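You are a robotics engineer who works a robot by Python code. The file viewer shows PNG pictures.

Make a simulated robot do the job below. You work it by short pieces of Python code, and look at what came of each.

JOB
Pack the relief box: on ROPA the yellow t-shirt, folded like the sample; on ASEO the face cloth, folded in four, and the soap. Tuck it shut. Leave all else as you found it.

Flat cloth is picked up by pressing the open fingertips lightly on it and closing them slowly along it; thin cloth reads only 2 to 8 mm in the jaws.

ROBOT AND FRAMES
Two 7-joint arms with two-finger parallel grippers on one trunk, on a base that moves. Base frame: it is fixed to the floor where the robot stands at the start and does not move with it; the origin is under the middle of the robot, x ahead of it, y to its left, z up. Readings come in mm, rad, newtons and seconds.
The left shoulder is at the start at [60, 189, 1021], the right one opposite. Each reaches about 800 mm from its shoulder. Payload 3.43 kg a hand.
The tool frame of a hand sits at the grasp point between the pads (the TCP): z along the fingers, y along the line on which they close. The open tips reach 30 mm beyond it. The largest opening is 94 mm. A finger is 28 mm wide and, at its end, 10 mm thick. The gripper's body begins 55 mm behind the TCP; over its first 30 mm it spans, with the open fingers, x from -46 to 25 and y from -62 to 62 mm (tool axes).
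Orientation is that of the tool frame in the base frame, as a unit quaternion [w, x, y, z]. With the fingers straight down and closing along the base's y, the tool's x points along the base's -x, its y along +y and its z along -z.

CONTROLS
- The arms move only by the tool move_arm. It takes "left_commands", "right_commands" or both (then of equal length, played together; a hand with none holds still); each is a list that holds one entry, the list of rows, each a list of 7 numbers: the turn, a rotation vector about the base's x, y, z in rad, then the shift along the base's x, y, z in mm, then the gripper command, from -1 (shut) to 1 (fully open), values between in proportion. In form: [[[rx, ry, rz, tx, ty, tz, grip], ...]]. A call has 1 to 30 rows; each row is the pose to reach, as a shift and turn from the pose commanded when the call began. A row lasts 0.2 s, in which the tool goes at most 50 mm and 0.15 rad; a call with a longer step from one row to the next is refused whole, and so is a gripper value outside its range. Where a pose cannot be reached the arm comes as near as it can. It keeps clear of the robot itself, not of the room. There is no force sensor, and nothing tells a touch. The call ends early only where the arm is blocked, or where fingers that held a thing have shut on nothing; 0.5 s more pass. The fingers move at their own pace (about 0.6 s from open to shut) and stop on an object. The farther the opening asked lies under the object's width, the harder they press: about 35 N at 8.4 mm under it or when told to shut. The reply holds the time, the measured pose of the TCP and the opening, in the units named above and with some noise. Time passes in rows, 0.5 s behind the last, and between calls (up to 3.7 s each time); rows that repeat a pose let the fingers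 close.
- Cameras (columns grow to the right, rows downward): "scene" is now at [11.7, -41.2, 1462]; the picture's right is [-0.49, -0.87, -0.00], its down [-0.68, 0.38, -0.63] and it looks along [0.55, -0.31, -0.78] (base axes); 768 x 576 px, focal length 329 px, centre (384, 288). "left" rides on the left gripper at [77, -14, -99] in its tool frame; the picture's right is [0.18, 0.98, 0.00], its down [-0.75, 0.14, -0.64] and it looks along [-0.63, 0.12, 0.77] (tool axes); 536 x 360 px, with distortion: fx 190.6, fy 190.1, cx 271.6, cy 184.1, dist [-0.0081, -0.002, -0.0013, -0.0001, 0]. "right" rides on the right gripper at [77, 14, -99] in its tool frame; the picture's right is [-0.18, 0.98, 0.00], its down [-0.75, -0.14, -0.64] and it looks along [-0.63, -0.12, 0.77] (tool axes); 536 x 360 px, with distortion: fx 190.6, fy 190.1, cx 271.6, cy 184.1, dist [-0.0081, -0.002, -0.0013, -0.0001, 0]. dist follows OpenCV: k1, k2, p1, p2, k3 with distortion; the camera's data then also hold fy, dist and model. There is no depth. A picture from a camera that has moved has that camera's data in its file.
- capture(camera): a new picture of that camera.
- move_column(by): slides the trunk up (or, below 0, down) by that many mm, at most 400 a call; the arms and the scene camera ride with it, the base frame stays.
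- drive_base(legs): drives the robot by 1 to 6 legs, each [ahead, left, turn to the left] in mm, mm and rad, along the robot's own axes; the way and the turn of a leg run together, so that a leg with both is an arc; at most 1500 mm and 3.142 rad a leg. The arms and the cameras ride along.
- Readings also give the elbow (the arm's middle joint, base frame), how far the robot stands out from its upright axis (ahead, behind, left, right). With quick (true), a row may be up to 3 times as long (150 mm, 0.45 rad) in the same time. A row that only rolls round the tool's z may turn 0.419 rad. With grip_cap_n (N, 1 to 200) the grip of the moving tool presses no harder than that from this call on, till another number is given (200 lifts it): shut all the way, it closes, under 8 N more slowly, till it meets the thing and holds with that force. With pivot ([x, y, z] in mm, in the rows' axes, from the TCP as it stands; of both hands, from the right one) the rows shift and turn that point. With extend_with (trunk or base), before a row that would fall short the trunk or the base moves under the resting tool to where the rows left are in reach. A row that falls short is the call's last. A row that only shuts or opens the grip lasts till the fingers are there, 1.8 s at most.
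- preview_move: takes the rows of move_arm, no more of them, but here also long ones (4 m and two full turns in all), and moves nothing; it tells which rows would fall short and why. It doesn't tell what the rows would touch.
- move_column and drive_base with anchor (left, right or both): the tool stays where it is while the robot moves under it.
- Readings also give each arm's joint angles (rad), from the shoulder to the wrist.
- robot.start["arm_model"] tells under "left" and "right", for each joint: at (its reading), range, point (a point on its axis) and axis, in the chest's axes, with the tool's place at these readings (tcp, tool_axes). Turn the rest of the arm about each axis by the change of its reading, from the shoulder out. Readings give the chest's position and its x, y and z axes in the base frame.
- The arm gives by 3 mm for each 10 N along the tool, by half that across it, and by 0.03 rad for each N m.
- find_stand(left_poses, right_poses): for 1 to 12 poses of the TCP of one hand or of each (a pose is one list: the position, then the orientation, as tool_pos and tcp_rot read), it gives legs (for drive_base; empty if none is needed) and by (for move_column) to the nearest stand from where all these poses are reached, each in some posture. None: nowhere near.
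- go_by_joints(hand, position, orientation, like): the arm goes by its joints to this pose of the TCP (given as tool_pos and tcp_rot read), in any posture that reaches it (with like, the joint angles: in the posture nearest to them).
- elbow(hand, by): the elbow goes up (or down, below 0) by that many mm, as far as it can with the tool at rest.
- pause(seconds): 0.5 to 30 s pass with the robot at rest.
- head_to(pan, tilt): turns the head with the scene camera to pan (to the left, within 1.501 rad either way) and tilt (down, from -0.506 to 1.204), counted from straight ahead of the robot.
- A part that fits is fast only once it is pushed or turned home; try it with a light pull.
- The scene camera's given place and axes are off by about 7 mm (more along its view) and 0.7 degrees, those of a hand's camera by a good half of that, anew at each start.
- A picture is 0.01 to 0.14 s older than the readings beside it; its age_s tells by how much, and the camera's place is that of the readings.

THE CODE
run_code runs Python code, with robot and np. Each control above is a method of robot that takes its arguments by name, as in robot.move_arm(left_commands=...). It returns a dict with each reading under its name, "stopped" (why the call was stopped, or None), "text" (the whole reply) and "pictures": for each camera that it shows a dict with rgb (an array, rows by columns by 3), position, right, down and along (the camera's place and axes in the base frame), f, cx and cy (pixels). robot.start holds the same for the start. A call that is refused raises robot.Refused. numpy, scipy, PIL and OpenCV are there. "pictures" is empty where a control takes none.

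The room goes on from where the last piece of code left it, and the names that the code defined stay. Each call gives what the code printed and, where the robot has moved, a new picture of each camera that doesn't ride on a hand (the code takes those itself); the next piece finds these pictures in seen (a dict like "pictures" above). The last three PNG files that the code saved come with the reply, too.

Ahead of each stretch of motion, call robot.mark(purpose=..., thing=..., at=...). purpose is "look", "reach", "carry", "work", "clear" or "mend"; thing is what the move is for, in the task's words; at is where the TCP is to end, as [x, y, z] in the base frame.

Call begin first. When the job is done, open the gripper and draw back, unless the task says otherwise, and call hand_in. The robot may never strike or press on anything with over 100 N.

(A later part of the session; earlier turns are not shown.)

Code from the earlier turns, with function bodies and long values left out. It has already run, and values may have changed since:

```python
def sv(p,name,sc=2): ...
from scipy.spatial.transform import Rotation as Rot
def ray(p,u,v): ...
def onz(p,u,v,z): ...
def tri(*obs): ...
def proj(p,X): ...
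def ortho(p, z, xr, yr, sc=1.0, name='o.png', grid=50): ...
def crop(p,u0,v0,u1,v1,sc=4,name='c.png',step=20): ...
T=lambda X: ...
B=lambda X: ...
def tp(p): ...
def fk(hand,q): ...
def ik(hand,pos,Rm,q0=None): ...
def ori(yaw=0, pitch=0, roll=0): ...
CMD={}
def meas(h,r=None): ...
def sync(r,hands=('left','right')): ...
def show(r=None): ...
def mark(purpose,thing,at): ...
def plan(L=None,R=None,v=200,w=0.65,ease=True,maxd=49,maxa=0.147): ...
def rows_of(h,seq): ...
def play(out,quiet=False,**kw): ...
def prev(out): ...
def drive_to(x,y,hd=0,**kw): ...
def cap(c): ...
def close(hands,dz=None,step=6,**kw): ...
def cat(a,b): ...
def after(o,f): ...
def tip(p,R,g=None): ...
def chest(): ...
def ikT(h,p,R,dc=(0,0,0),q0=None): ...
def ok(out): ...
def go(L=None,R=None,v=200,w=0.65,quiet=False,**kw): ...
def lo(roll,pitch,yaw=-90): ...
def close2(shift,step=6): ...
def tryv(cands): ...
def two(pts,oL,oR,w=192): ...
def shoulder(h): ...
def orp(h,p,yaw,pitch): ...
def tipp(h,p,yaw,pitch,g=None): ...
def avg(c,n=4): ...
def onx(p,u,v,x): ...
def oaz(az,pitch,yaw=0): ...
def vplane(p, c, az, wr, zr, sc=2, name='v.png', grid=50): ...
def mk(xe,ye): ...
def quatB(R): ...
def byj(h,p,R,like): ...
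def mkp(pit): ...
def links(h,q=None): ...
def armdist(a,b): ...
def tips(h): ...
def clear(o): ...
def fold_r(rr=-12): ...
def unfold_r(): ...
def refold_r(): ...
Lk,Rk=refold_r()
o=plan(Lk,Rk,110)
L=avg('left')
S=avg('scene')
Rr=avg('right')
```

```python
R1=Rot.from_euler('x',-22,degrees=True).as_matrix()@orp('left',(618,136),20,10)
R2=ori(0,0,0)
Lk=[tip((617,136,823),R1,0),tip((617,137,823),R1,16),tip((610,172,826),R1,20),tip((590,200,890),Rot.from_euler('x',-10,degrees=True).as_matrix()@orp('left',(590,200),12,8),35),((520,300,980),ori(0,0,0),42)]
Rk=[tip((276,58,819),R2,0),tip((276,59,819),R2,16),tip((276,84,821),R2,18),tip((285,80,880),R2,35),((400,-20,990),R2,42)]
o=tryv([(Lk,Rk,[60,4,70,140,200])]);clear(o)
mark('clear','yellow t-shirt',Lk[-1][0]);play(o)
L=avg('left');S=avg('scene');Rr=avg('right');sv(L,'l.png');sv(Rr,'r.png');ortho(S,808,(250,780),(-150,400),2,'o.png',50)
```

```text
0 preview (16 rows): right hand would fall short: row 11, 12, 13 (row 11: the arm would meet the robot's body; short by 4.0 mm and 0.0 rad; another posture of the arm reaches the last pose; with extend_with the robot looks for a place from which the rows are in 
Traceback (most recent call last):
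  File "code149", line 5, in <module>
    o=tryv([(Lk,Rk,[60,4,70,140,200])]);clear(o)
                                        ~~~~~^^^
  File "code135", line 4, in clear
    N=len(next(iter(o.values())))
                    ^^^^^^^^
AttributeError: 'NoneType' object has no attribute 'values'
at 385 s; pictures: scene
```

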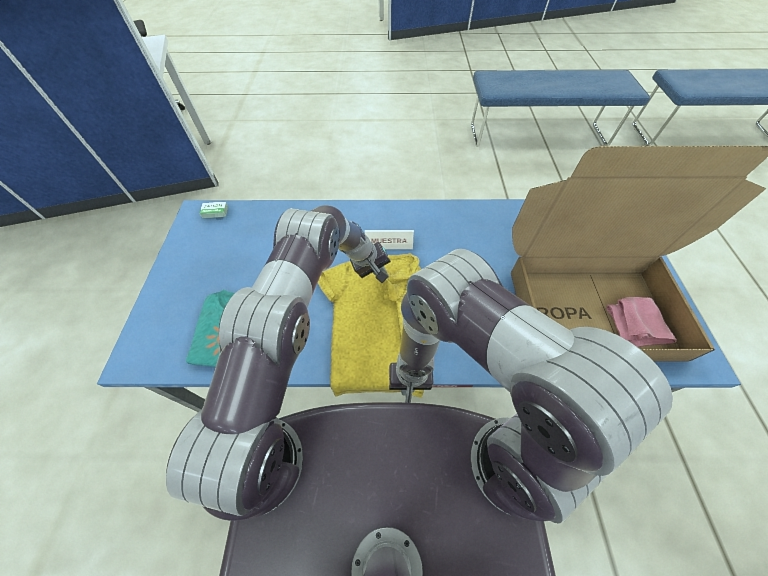

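```python
Lk=[tip((617,136,823),R1,0),tip((617,137,823),R1,16),tip((610,172,826),R1,20),tip((585,205,885),Rot.from_euler('x',-10,degrees=True).as_matrix()@orp('left',(590,200),12,8),35),((350,280,930),ori(0,0,0),42)]
Rk=[tip((276,58,819),R2,0),tip((276,59,819),R2,16),tip((276,84,821),R2,18),tip((305,78,862),R2,35),((480,-10,990),R2,42)]
o=tryv([(Lk,Rk,[60,4,70,140,200])]);clear(o)
mark('clear','yellow t-shirt',Lk[-1][0]);play(o)
L=avg('left');S=avg('scene');Rr=avg('right');sv(L,'l.png');sv(Rr,'r.png');ortho(S,808,(250,780),(-150,400),2,'o.png',50)
```

```text
0 ok
[(213, np.float64(1.27), np.float64(0.22)), (218, np.float64(1.29), np.float64(0.22)), (219, np.float64(1.3), np.float64(0.22)), (219, np.float64(1.3), np.float64(0.23)), (219, np.float64(1.29), np.float64(0.23)), (214, np.float64(1.28), np.float64(0.27)), (209, np.float64(1.26), np.float64(0.31)), (209, np.float64(1.23), np.float64(0.32)), (208, np.float64(1.14), np.float64(0.33)), (207, np.float64(1.04), np.float64(0.36)), (207, np.float64(0.99), np.float64(0.42)), (213, np.float64(0.94), np.float64(0.51)), (220, np.float64(0.87), np.float64(0.67)), (233, np.float64(0.8), np.float64(0.66)), (230, np.float64(0.72), np.float64(0.66)), (249, np.float64(0.63), np.float64(0.66)), (292, np.float64(0.48), np.float64(0.69)), (308, np.float64(0.41), np.float64(0.71))]
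!! time: 391.5
left_tool_pos: [282.9, 348.6, 930.4]
left_tcp_rot: [0.002, -0.106, 0.994, 0.0]
left_finger_gap: 41.0
left_joint angles: [-0.094, 0.377, 0.883, 1.88, 0.475, -0.002, -0.38]
left_elbow: [245.2, 344.0, 1407.0]
right_tool_pos: [430.1, 105.5, 974.0]
right_tcp_rot: [0.023, -0.107, 0.994, -0.019]
right_finger_gap: 41.3
right_joint angles: [-0.269, 0.925, -0.204, 2.197, 2.878, -0.201, -2.615]
right_elbow: [334.9, 67.9, 1434.9]
left joints allow a turn about the tool's z of: [5.934, -5.76]
right joints allow a turn about the tool's z of: [5.585, -0.349]
trunk travel left (down, up): [-815.0, 175.0]
robot x, y, heading: [4.6, 120.4, 0.215]
stands out: [460.0, 260.0, 260.0, 270.0]
chest position: [9.7, 121.2, 1242.9]
chest axes: [[0.9774, 0.2114, -0.0014], [-0.2114, 0.9774, -0.0003], [0.0013, 0.0006, 1.0]]
head pan, tilt: [-0.002, 0.998]
stopped in row 18 (right hand): the arm was blocked; the commanded pose is now the measured one
t 391.5 stopped stopped in row 18 (right hand): the arm was blocked; the commanded pose is now the measured one chest [  35.265  116.361 1242.9  ] hd 0.0005990221621055003
  left [350.6 280.4 930.4] err [0.6 0.4 0.4] rot err 0.004 gap 41.0 q [-0.094, 0.377, 0.883, 1.88, 0.475, -0.002, -0.38]
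  right [442.7  11.6 974. ] err [-37.3  21.6 -16. ] rot err 0.060 gap 41.3 q [-0.269, 0.925, -0.204, 2.197, 2.878, -0.201, -2.615]
Traceback (most recent call last):
  File "code150", line 4, in <module>
    mark('clear','yellow t-shirt',Lk[-1][0]);play(o)
                                             ~~~~^^^
  File "code7", line 54, in play
    print('!!',r['text']);show(r);sync(r,list(out));raise RuntimeError('stopped')
                                                    ^^^^^^^^^^^^^^^^^^^^^^^^^^^^^
RuntimeError: stopped
at 391 s; pictures: scene
```

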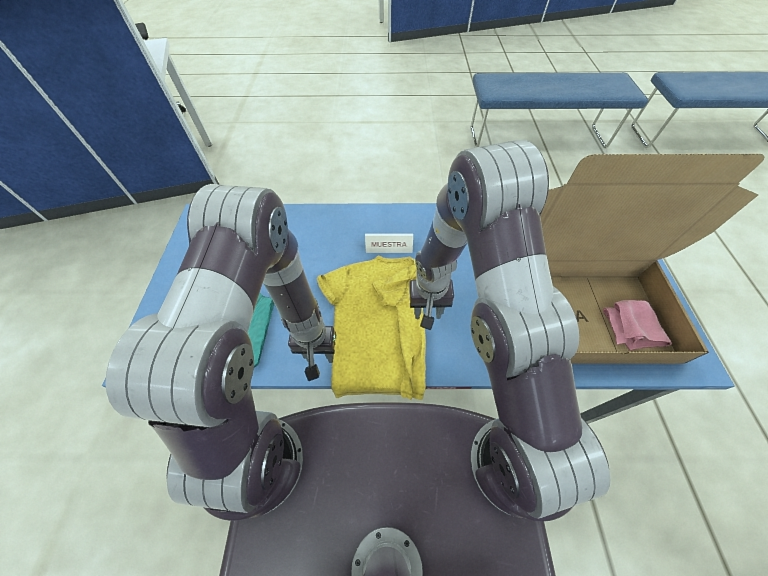

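```python
CMD['left'][2]=42;CMD['right'][2]=42
L=avg('left');S=avg('scene');Rr=avg('right');crop(L,100,0,400,220,4,'l.png',20);sv(Rr,'r.png');ortho(S,808,(250,780),(-100,380),2.2,'o.png',50)
```

```text
at 391 s; pictures: l.png, r.png, o.png
```

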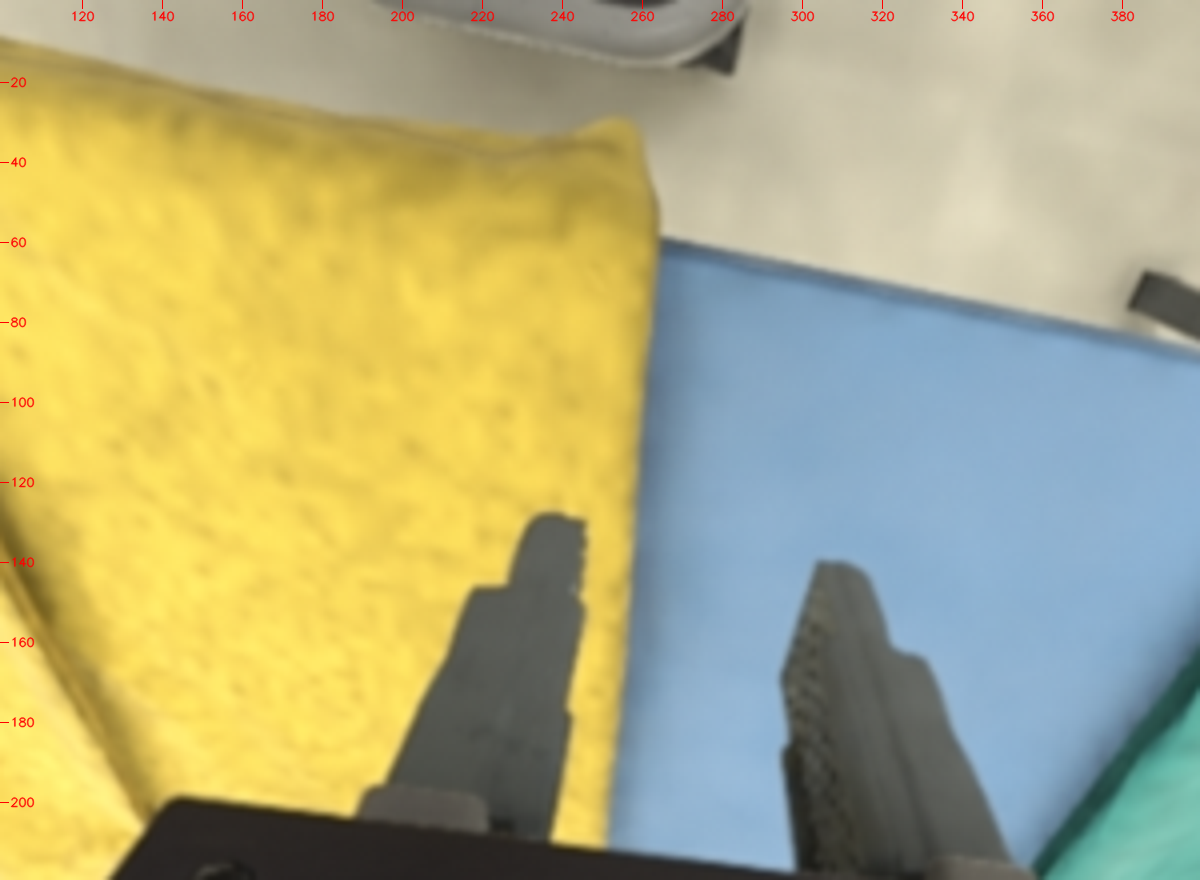

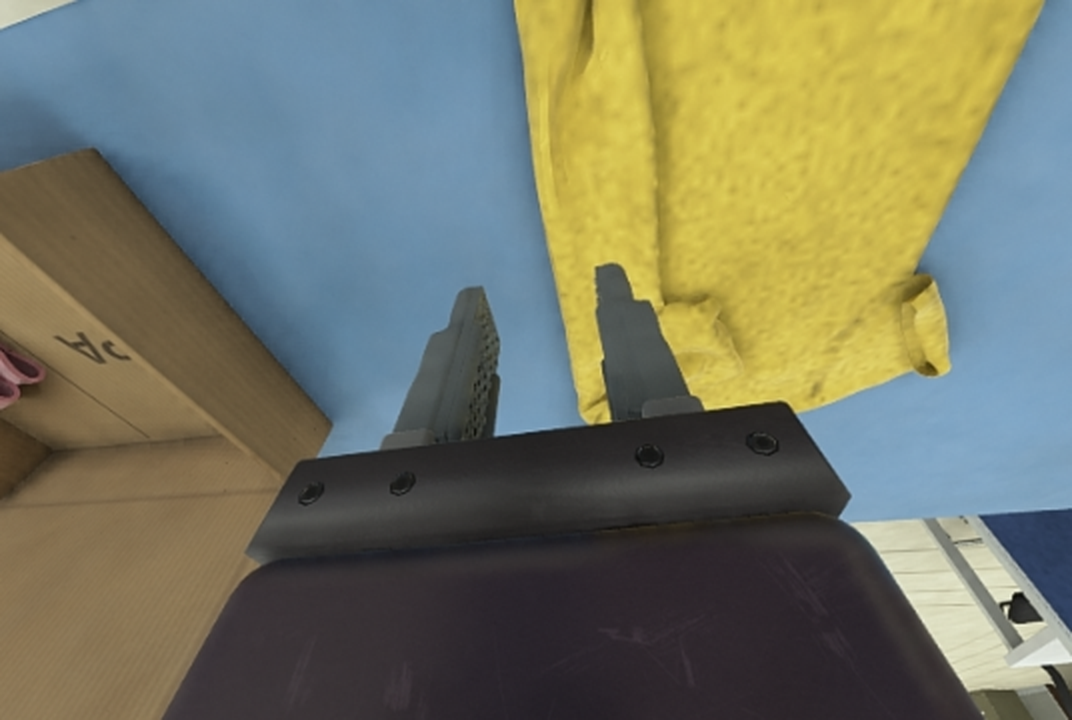

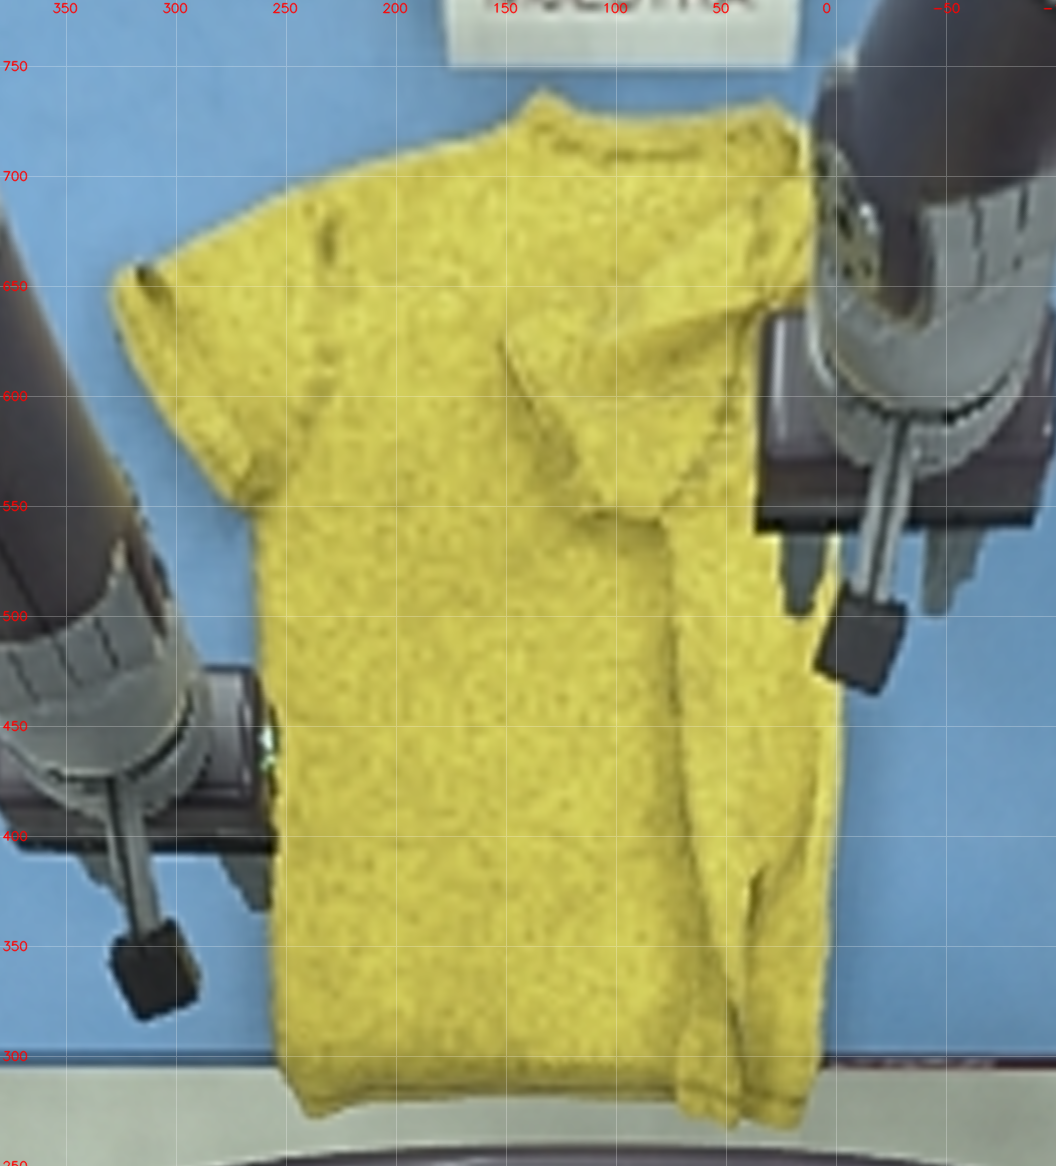

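```python
print(np.round(onz(L,262,80,805)),np.round(onz(L,259,110,805)),np.round(onz(L,264,58,805)))
mark('reach','yellow t-shirt sleeve',(620,270,930))
drive_to(60,146)
p,R,_=tipp('right',(615,215,950),25,18)
byj('right',p,R,[-0.5,1.3,-0.1,1.2,0,0.5,0])
Rr=avg('right');L=avg('left');sv(Rr,'r.png');ortho(Rr,815,(500,760),(60,380),3.2,'or.png',20);R1p=Rr
```

```text
[323. 265. 805.] [355. 267. 805.] [303. 264. 805.]
t 393.0 stopped None chest [  66.141  147.71  1243.   ] hd 0.0015990221621055012
  left [381.  311.5 930. ] err [0. 0. 0.] rot err 0.000 gap 41.0 q [-0.094, 0.375, 0.885, 1.88, 0.475, -0.002, -0.38]
  right [472.9  42.2 973.4] err [0. 0. 0.] rot err 0.000 gap 41.3 q [-0.269, 0.923, -0.204, 2.199, 2.876, -0.201, -2.615]
ik [-0.48  1.07 -0.04  1.49  0.    0.31  0.04] 7.2842598353349956e-06 2.0357180462540714e-08
t 396.1 stopped None chest [  64.994  147.141 1242.7  ] hd 0.0015990221621055012
  left [380.3 311.  930.2] err [-0.7 -0.5  0.2] rot err 0.003 gap 41.0 q [-0.094, 0.375, 0.881, 1.881, 0.471, -0.002, -0.377]
  right [606.7 210.8 978.1] err [-0.   0.1 -0.4] rot err 0.003 gap 41.3 q [-0.483, 1.18, -0.265, 1.599, 0.005, 0.311, 0.038]
at 396 s; pictures: scene, r.png, or.png
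```

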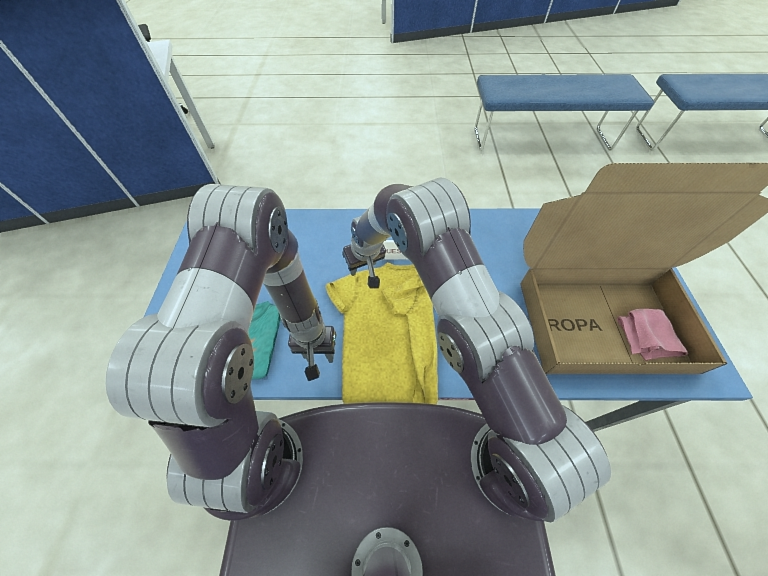

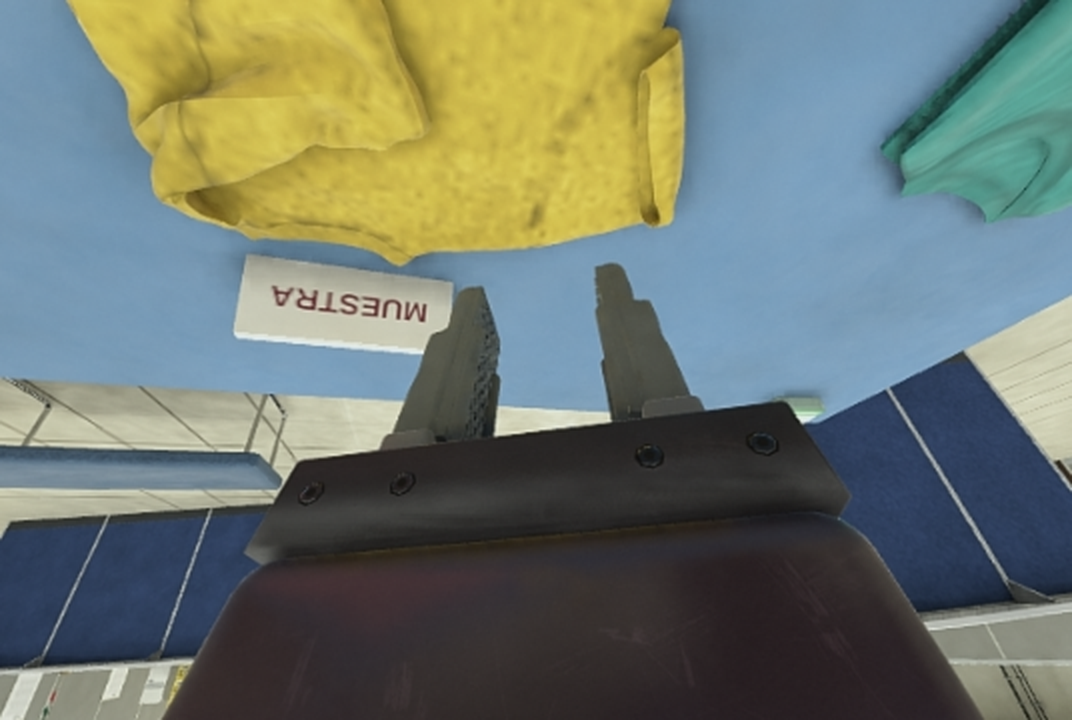

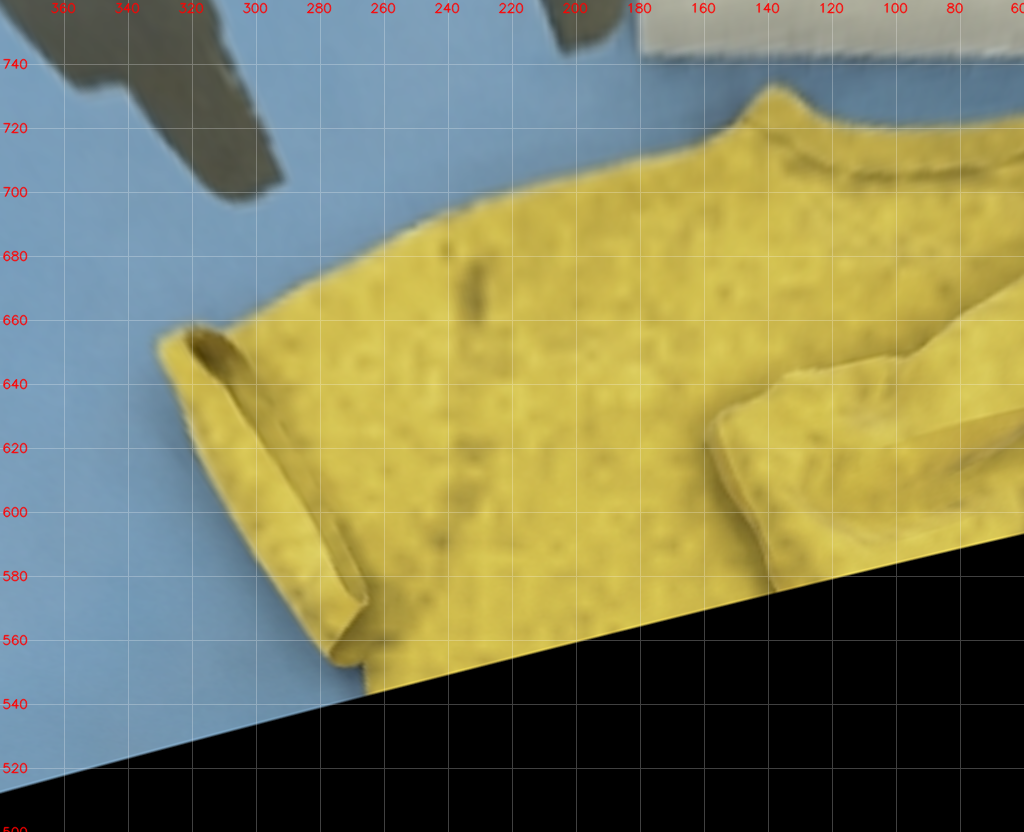

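```python
RL=ori(0,0,-4)
def mkp(pit):
    return ([tip((330,256,860),ori(0,0,-2),38),tip((321,250,830),RL,38)],[tipp('right',(632,300,880),32,pit,46),tipp('right',(634,310,845),33,pit,46)],[160,100])
o=tryv([mkp(22),mkp(26),mkp(30)]);clear(o)
mark('reach','yellow t-shirt sleeve',o['right'][-1][0]);play(o)
Rr=avg('right');L=avg('left');crop(Rr,150,0,400,220,4,'r.png',10);crop(L,150,0,400,220,4,'l.png',10)
```

```text
0 ok
[(169, np.float64(0.48), np.float64(1.24)), (135, np.float64(0.51), np.float64(1.34)), (113, np.float64(0.55), np.float64(1.44)), (103, np.float64(0.6), np.float64(1.52)), (98, np.float64(0.66), np.float64(1.59)), (97, np.float64(0.69), np.float64(1.62))]
t 397.9 stopped None chest [  64.506  147.247 1237.7  ] hd 0.0015990221621055012
  left [319.8 251.8 859.7] err [-1.2 -0.3 -0.2] rot err 0.003 gap 37.9 q [-0.344, 0.105, 1.637, 1.381, 1.672, 0.063, -1.328]
  right [624.2 303.8 871.9] err [-0.5  0.2 -0.9] rot err 0.000 gap 44.4 q [-0.607, 1.595, -0.257, 1.051, -0.003, 0.368, 0.033]
at 398 s; pictures: scene, r.png, l.png
```

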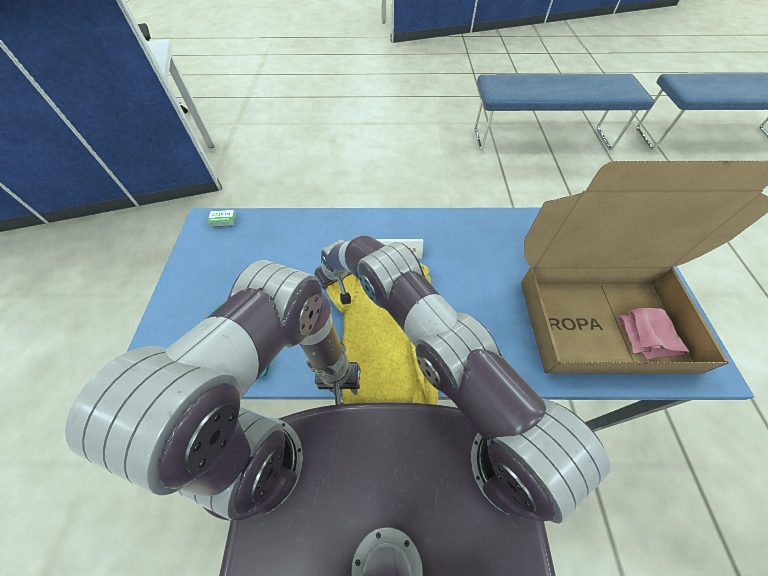

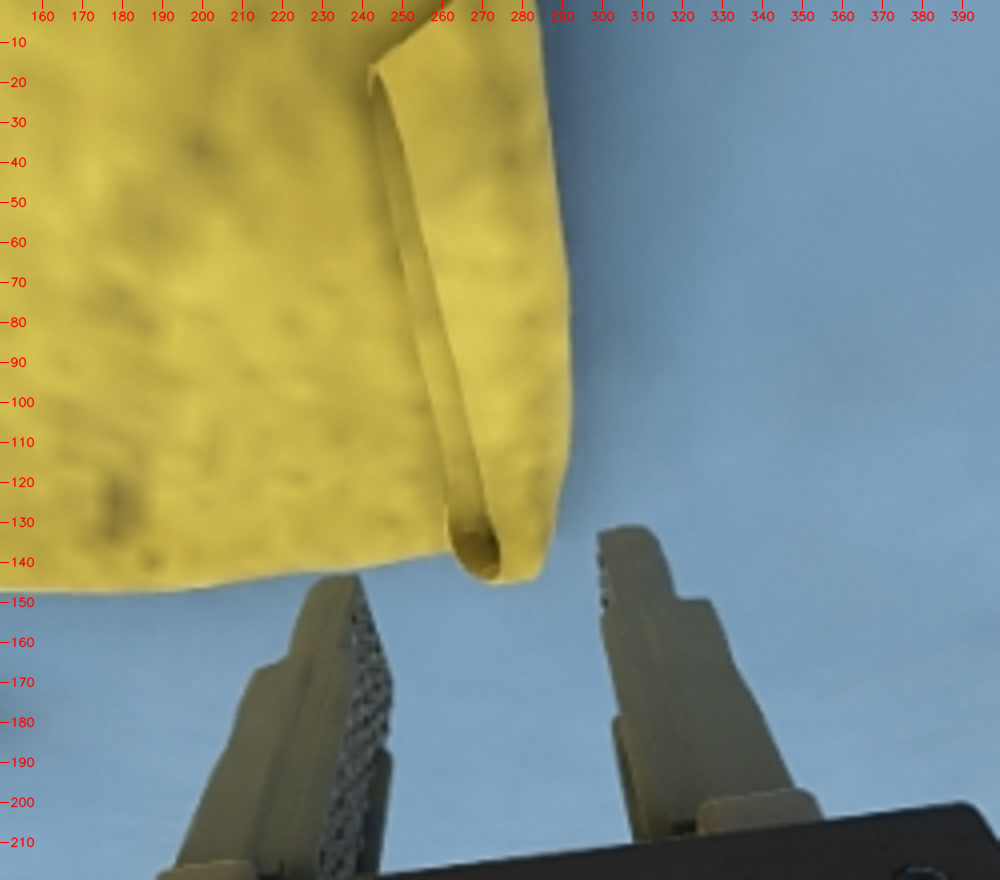

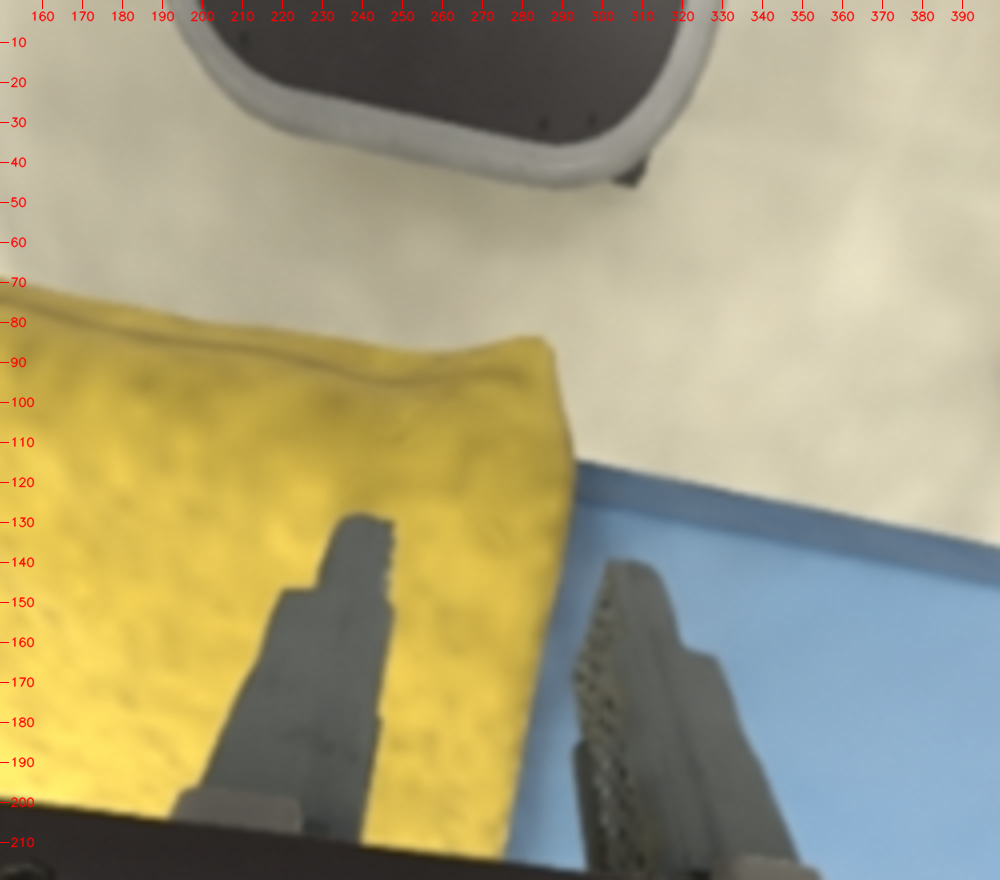

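```python
print(armdist(links('left'),links('right')))
print(np.round(onz(L,289,140,808)),np.round(onz(L,293,118,806)))
print(np.round(tri((Rr,243,16),(R1p,320,34))[0]),np.round(tri((Rr,275,144),(R1p,329,113))[0]),np.round(onz(Rr,292,110,812)),np.round(onz(Rr,258,110,812)))
o=plan([tip((319,250,805),RL,38)],[tipp('right',(635,309,810),34,23,44)],50)
o=after(o,lambda:close2({'left':(0,0,0),'right':(0,0,0)}));ok(o);clear({h:s[:4] for h,s in o.items()})
```

```text
(144, 4, 3)
[319. 264. 808.] [300. 262. 806.]
[575. 270. 800.] [663. 329. 806.] [614. 321. 812.] [623. 296. 812.]
[(144, np.float64(0.13), np.float64(1.61)), (144, np.float64(0.16), np.float64(1.65)), (142, np.float64(0.21), np.float64(1.68)), (142, np.float64(0.23), np.float64(1.7))]
at 398 s; pictures: scene
```

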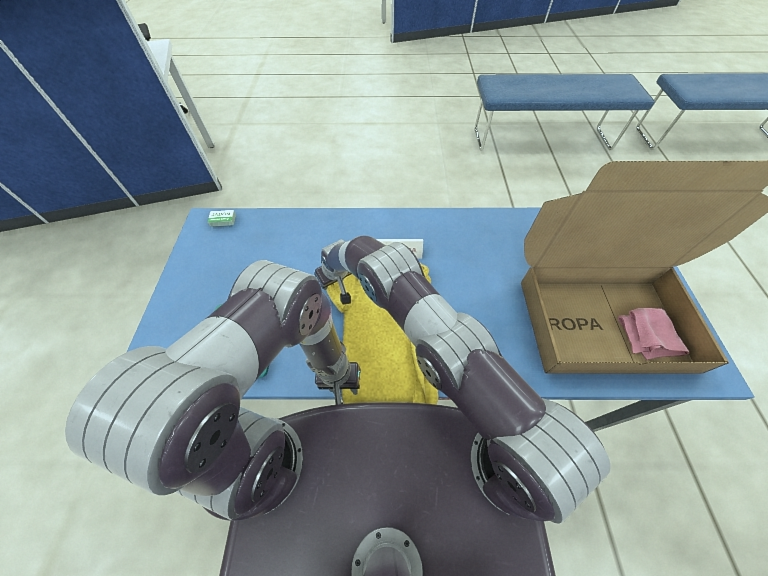

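```python
play(o)
Rr=avg('right');L=avg('left');crop(Rr,150,0,400,220,4,'r.png',10);crop(L,150,0,400,220,4,'l.png',10)
```

```text
t 411.9 stopped None chest [  64.625  147.323 1237.6  ] hd 0.0015990221621055012
  left [318.  251.3 835.6] err [-1.  -0.8  0.7] rot err 0.003 gap 2.4 q [-0.347, 0.213, 1.667, 1.272, 2.049, 0.072, -1.698]
  right [625.2 302.3 837.5] err [-0.1 -0.1 -0.1] rot err 0.002 gap 2.9 q [-0.602, 1.693, -0.241, 0.948, 0.003, 0.34, 0.003]
at 412 s; pictures: scene, r.png, l.png
```

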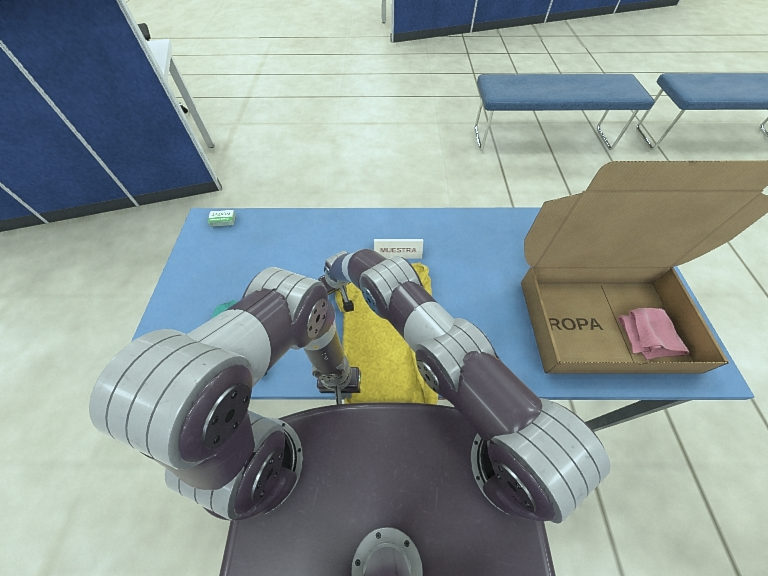

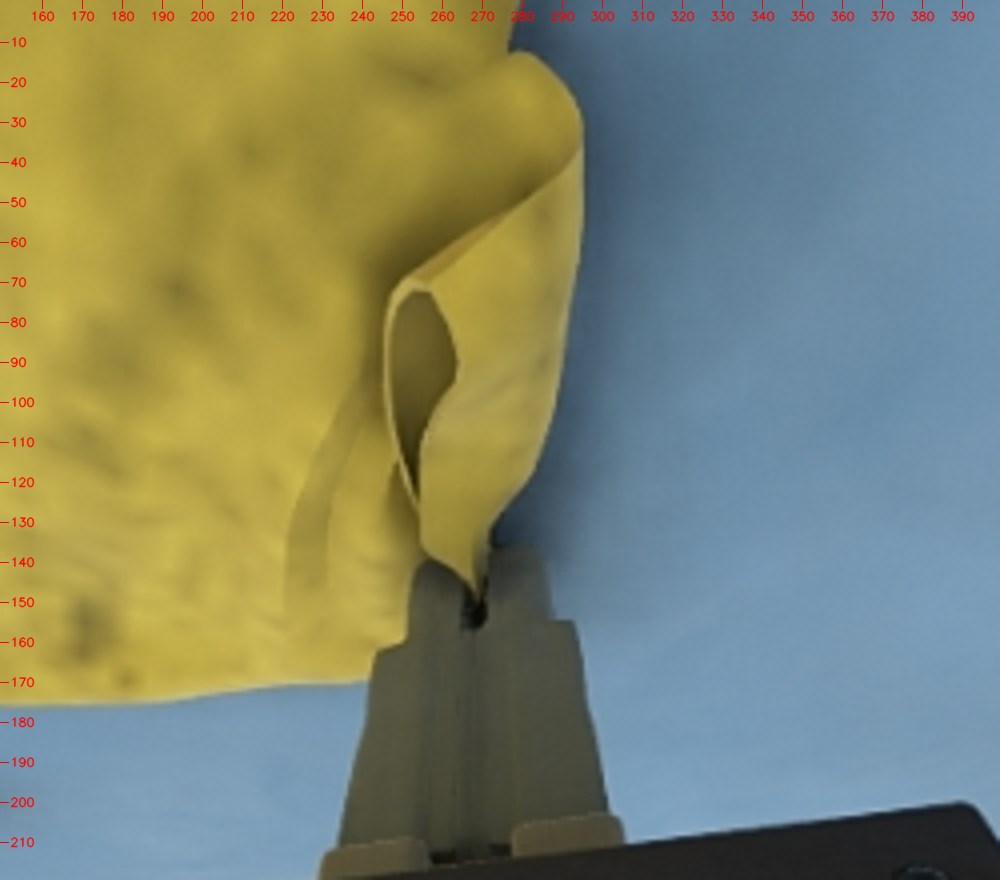

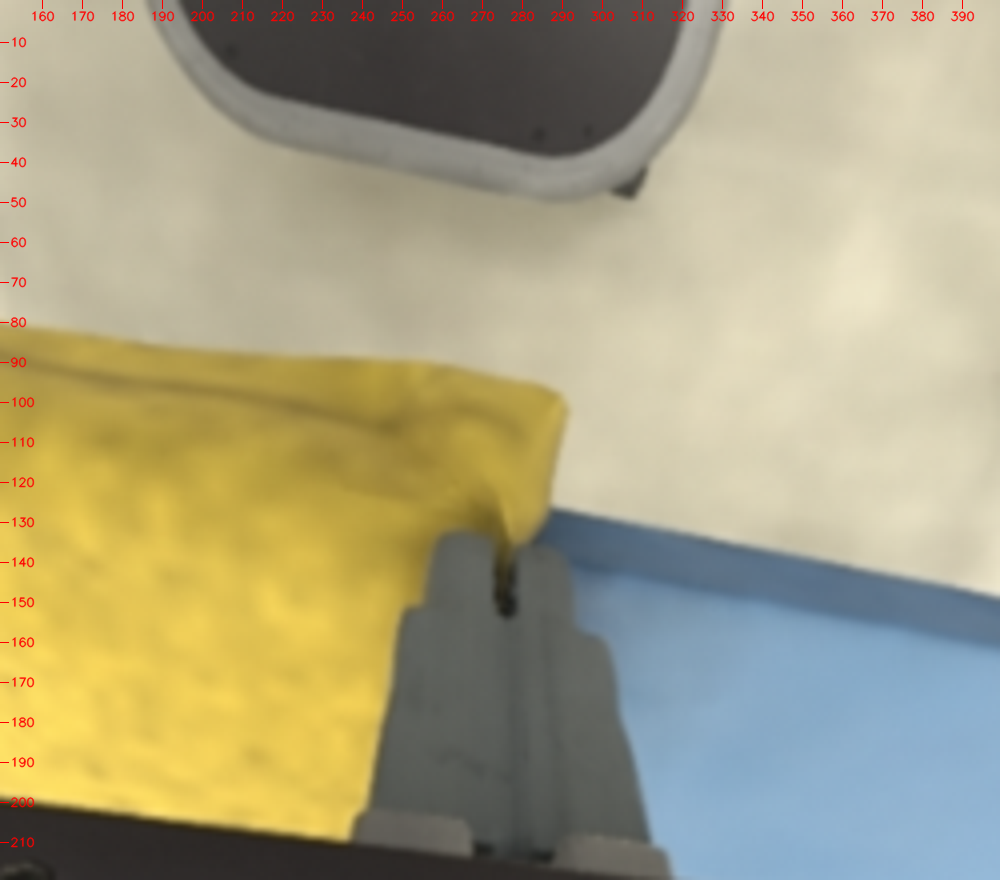

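```python
def fold_l(rl=-4):
    Lk=[];Rk=[]
    for aR,aL in [(22,18),(52,48),(85,82),(115,115),(142,145),(160,168)]:
        a=np.radians(aR);s=aR/160
        y=186+122*np.cos(a);z=812+112*np.sin(a)+4*s;x=635-7*s
        R=orp('right',(x,y),34-56*s,23-13*s)
        R=Rot.from_euler('x',18*max(0,(s-0.4)/0.6),degrees=True).as_matrix()@R
        Rk.append(tip((x,y,z),R,0))
        a=np.radians(aL)
        Lk.append(tip((317,195+55*np.cos(a),808+44*np.sin(a)+8*aL/180),ori(0,0,rl),0))
    return Lk,Rk
Lk,Rk=fold_l();o=plan(Lk,Rk,110);prev(o);clear(o)
```

```text
16 rows: every row is in reach
[(143, np.float64(0.2), np.float64(1.65)), (144, np.float64(0.17), np.float64(1.58)), (146, np.float64(0.15), np.float64(1.51)), (149, np.float64(0.14), np.float64(1.44)), (154, np.float64(0.14), np.float64(1.38)), (160, np.float64(0.15), np.float64(1.32)), (167, np.float64(0.17), np.float64(1.27)), (172, np.float64(0.19), np.float64(1.23)), (176, np.float64(0.22), np.float64(1.21)), (180, np.float64(0.26), np.float64(1.19)), (182, np.float64(0.29), np.float64(1.19)), (184, np.float64(0.33), np.float64(1.19)), (186, np.float64(0.37), np.float64(1.22)), (187, np.float64(0.41), np.float64(1.26)), (189, np.float64(0.45), np.float64(1.31)), (190, np.float64(0.46), np.float64(1.34))]
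at 412 s; pictures: scene
```

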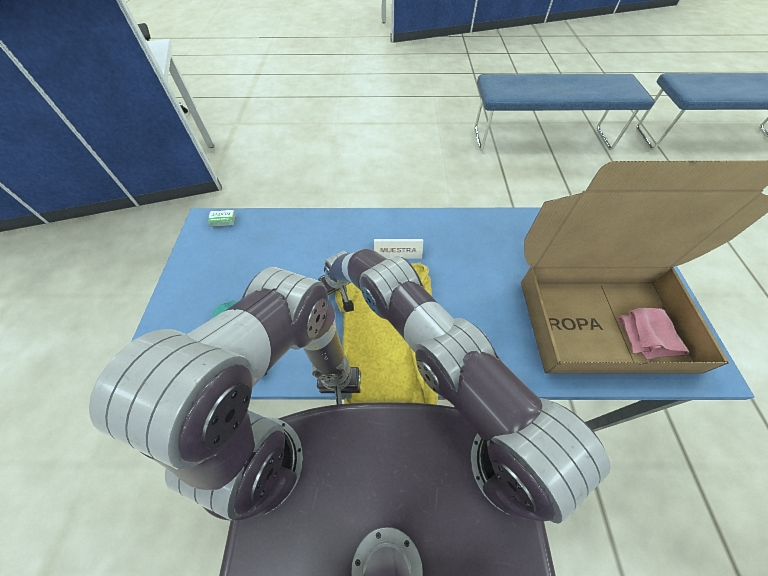

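```python
mark('work','yellow t-shirt',Rk[-1][0]);play(o)
L=avg('left');S=avg('scene');Rr=avg('right');sv(L,'l.png');ortho(Rr,812,(460,760),(-50,240),3.2,'or.png',20);ortho(S,808,(250,780),(-100,380),2.2,'o.png',50)
```

```text
t 416.5 stopped None chest [  65.108  145.785 1237.5  ] hd 0.0015990221621055012
  left [315.9 142.2 853.8] err [-1.1 -1.  -0.7] rot err 0.003 gap 2.4 q [-0.752, 0.436, 1.25, 1.435, 2.128, 0.054, -1.372]
  right [623.1  60.9 881.6] err [ 0.2 -0.2 -0.5] rot err 0.005 gap 2.6 q [-0.075, 1.297, -0.056, 1.443, 0.953, 0.414, -0.394]
at 417 s; pictures: scene, l.png, or.png, o.png
```

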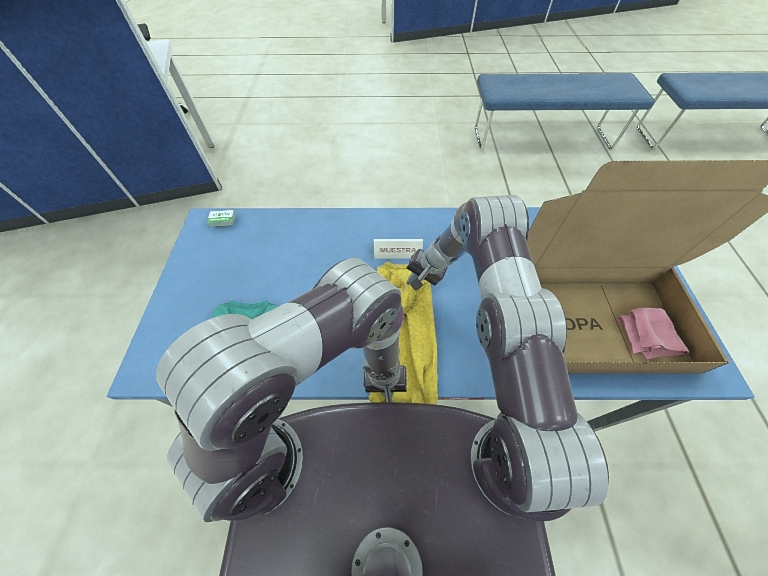

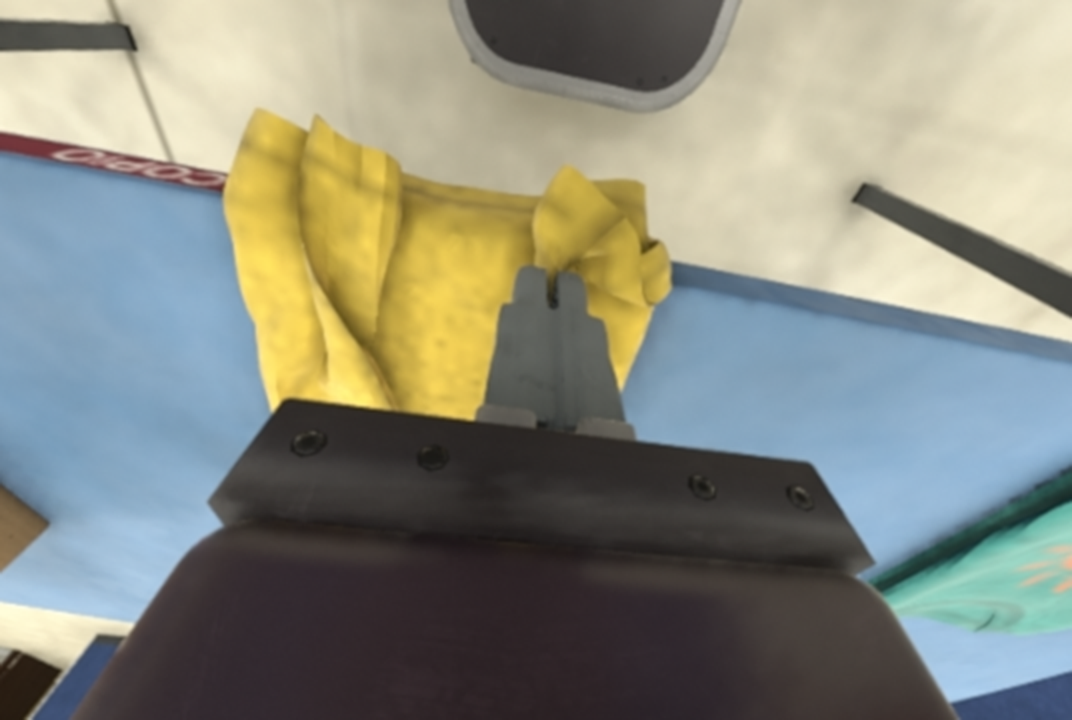

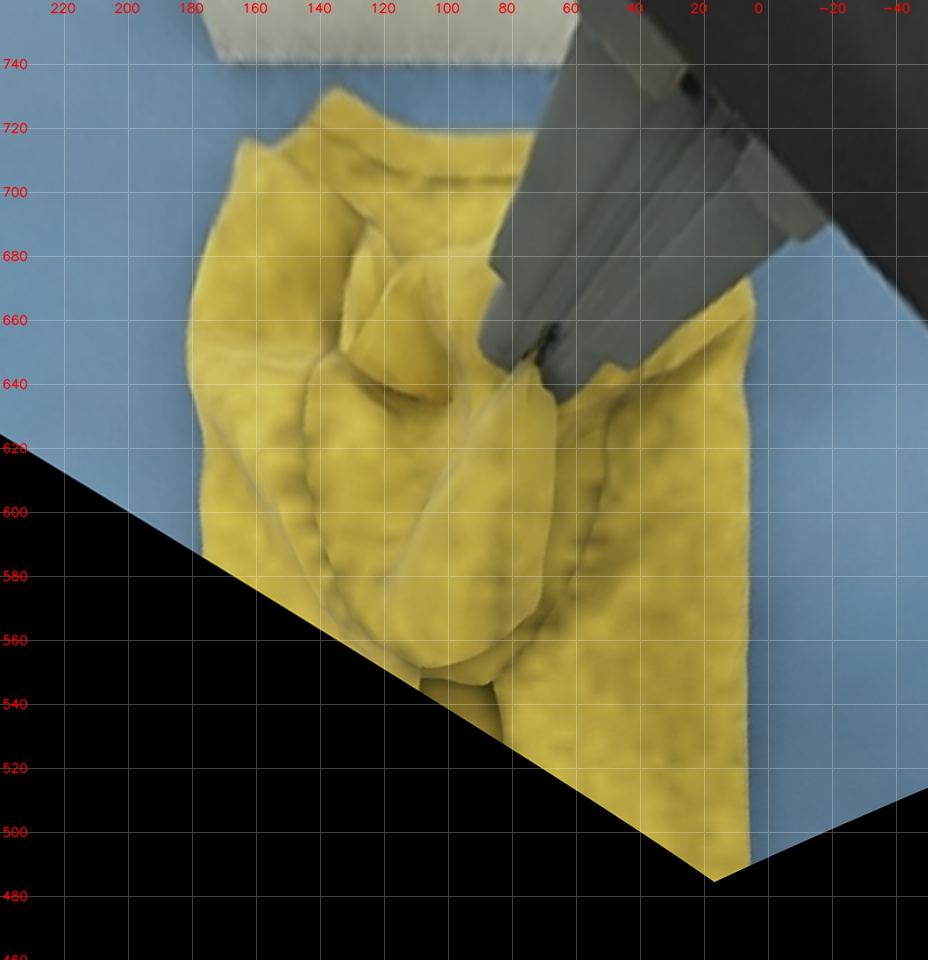

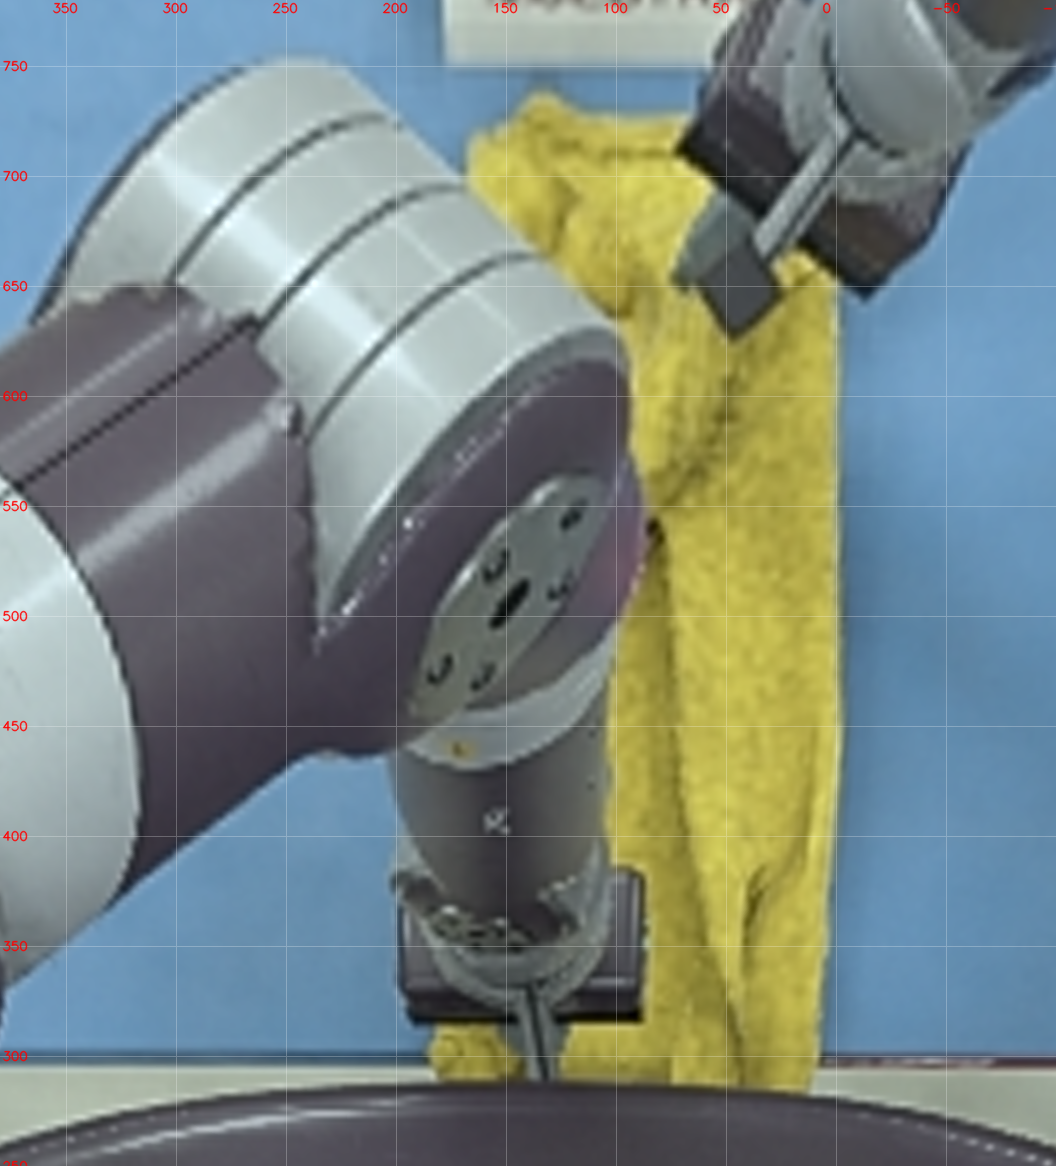

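```python
crop(L,100,40,350,210,5,'l.png',10);crop(Rr,150,0,420,220,4,'r.png',10)
```

```text
at 417 s; pictures: l.png, r.png
```

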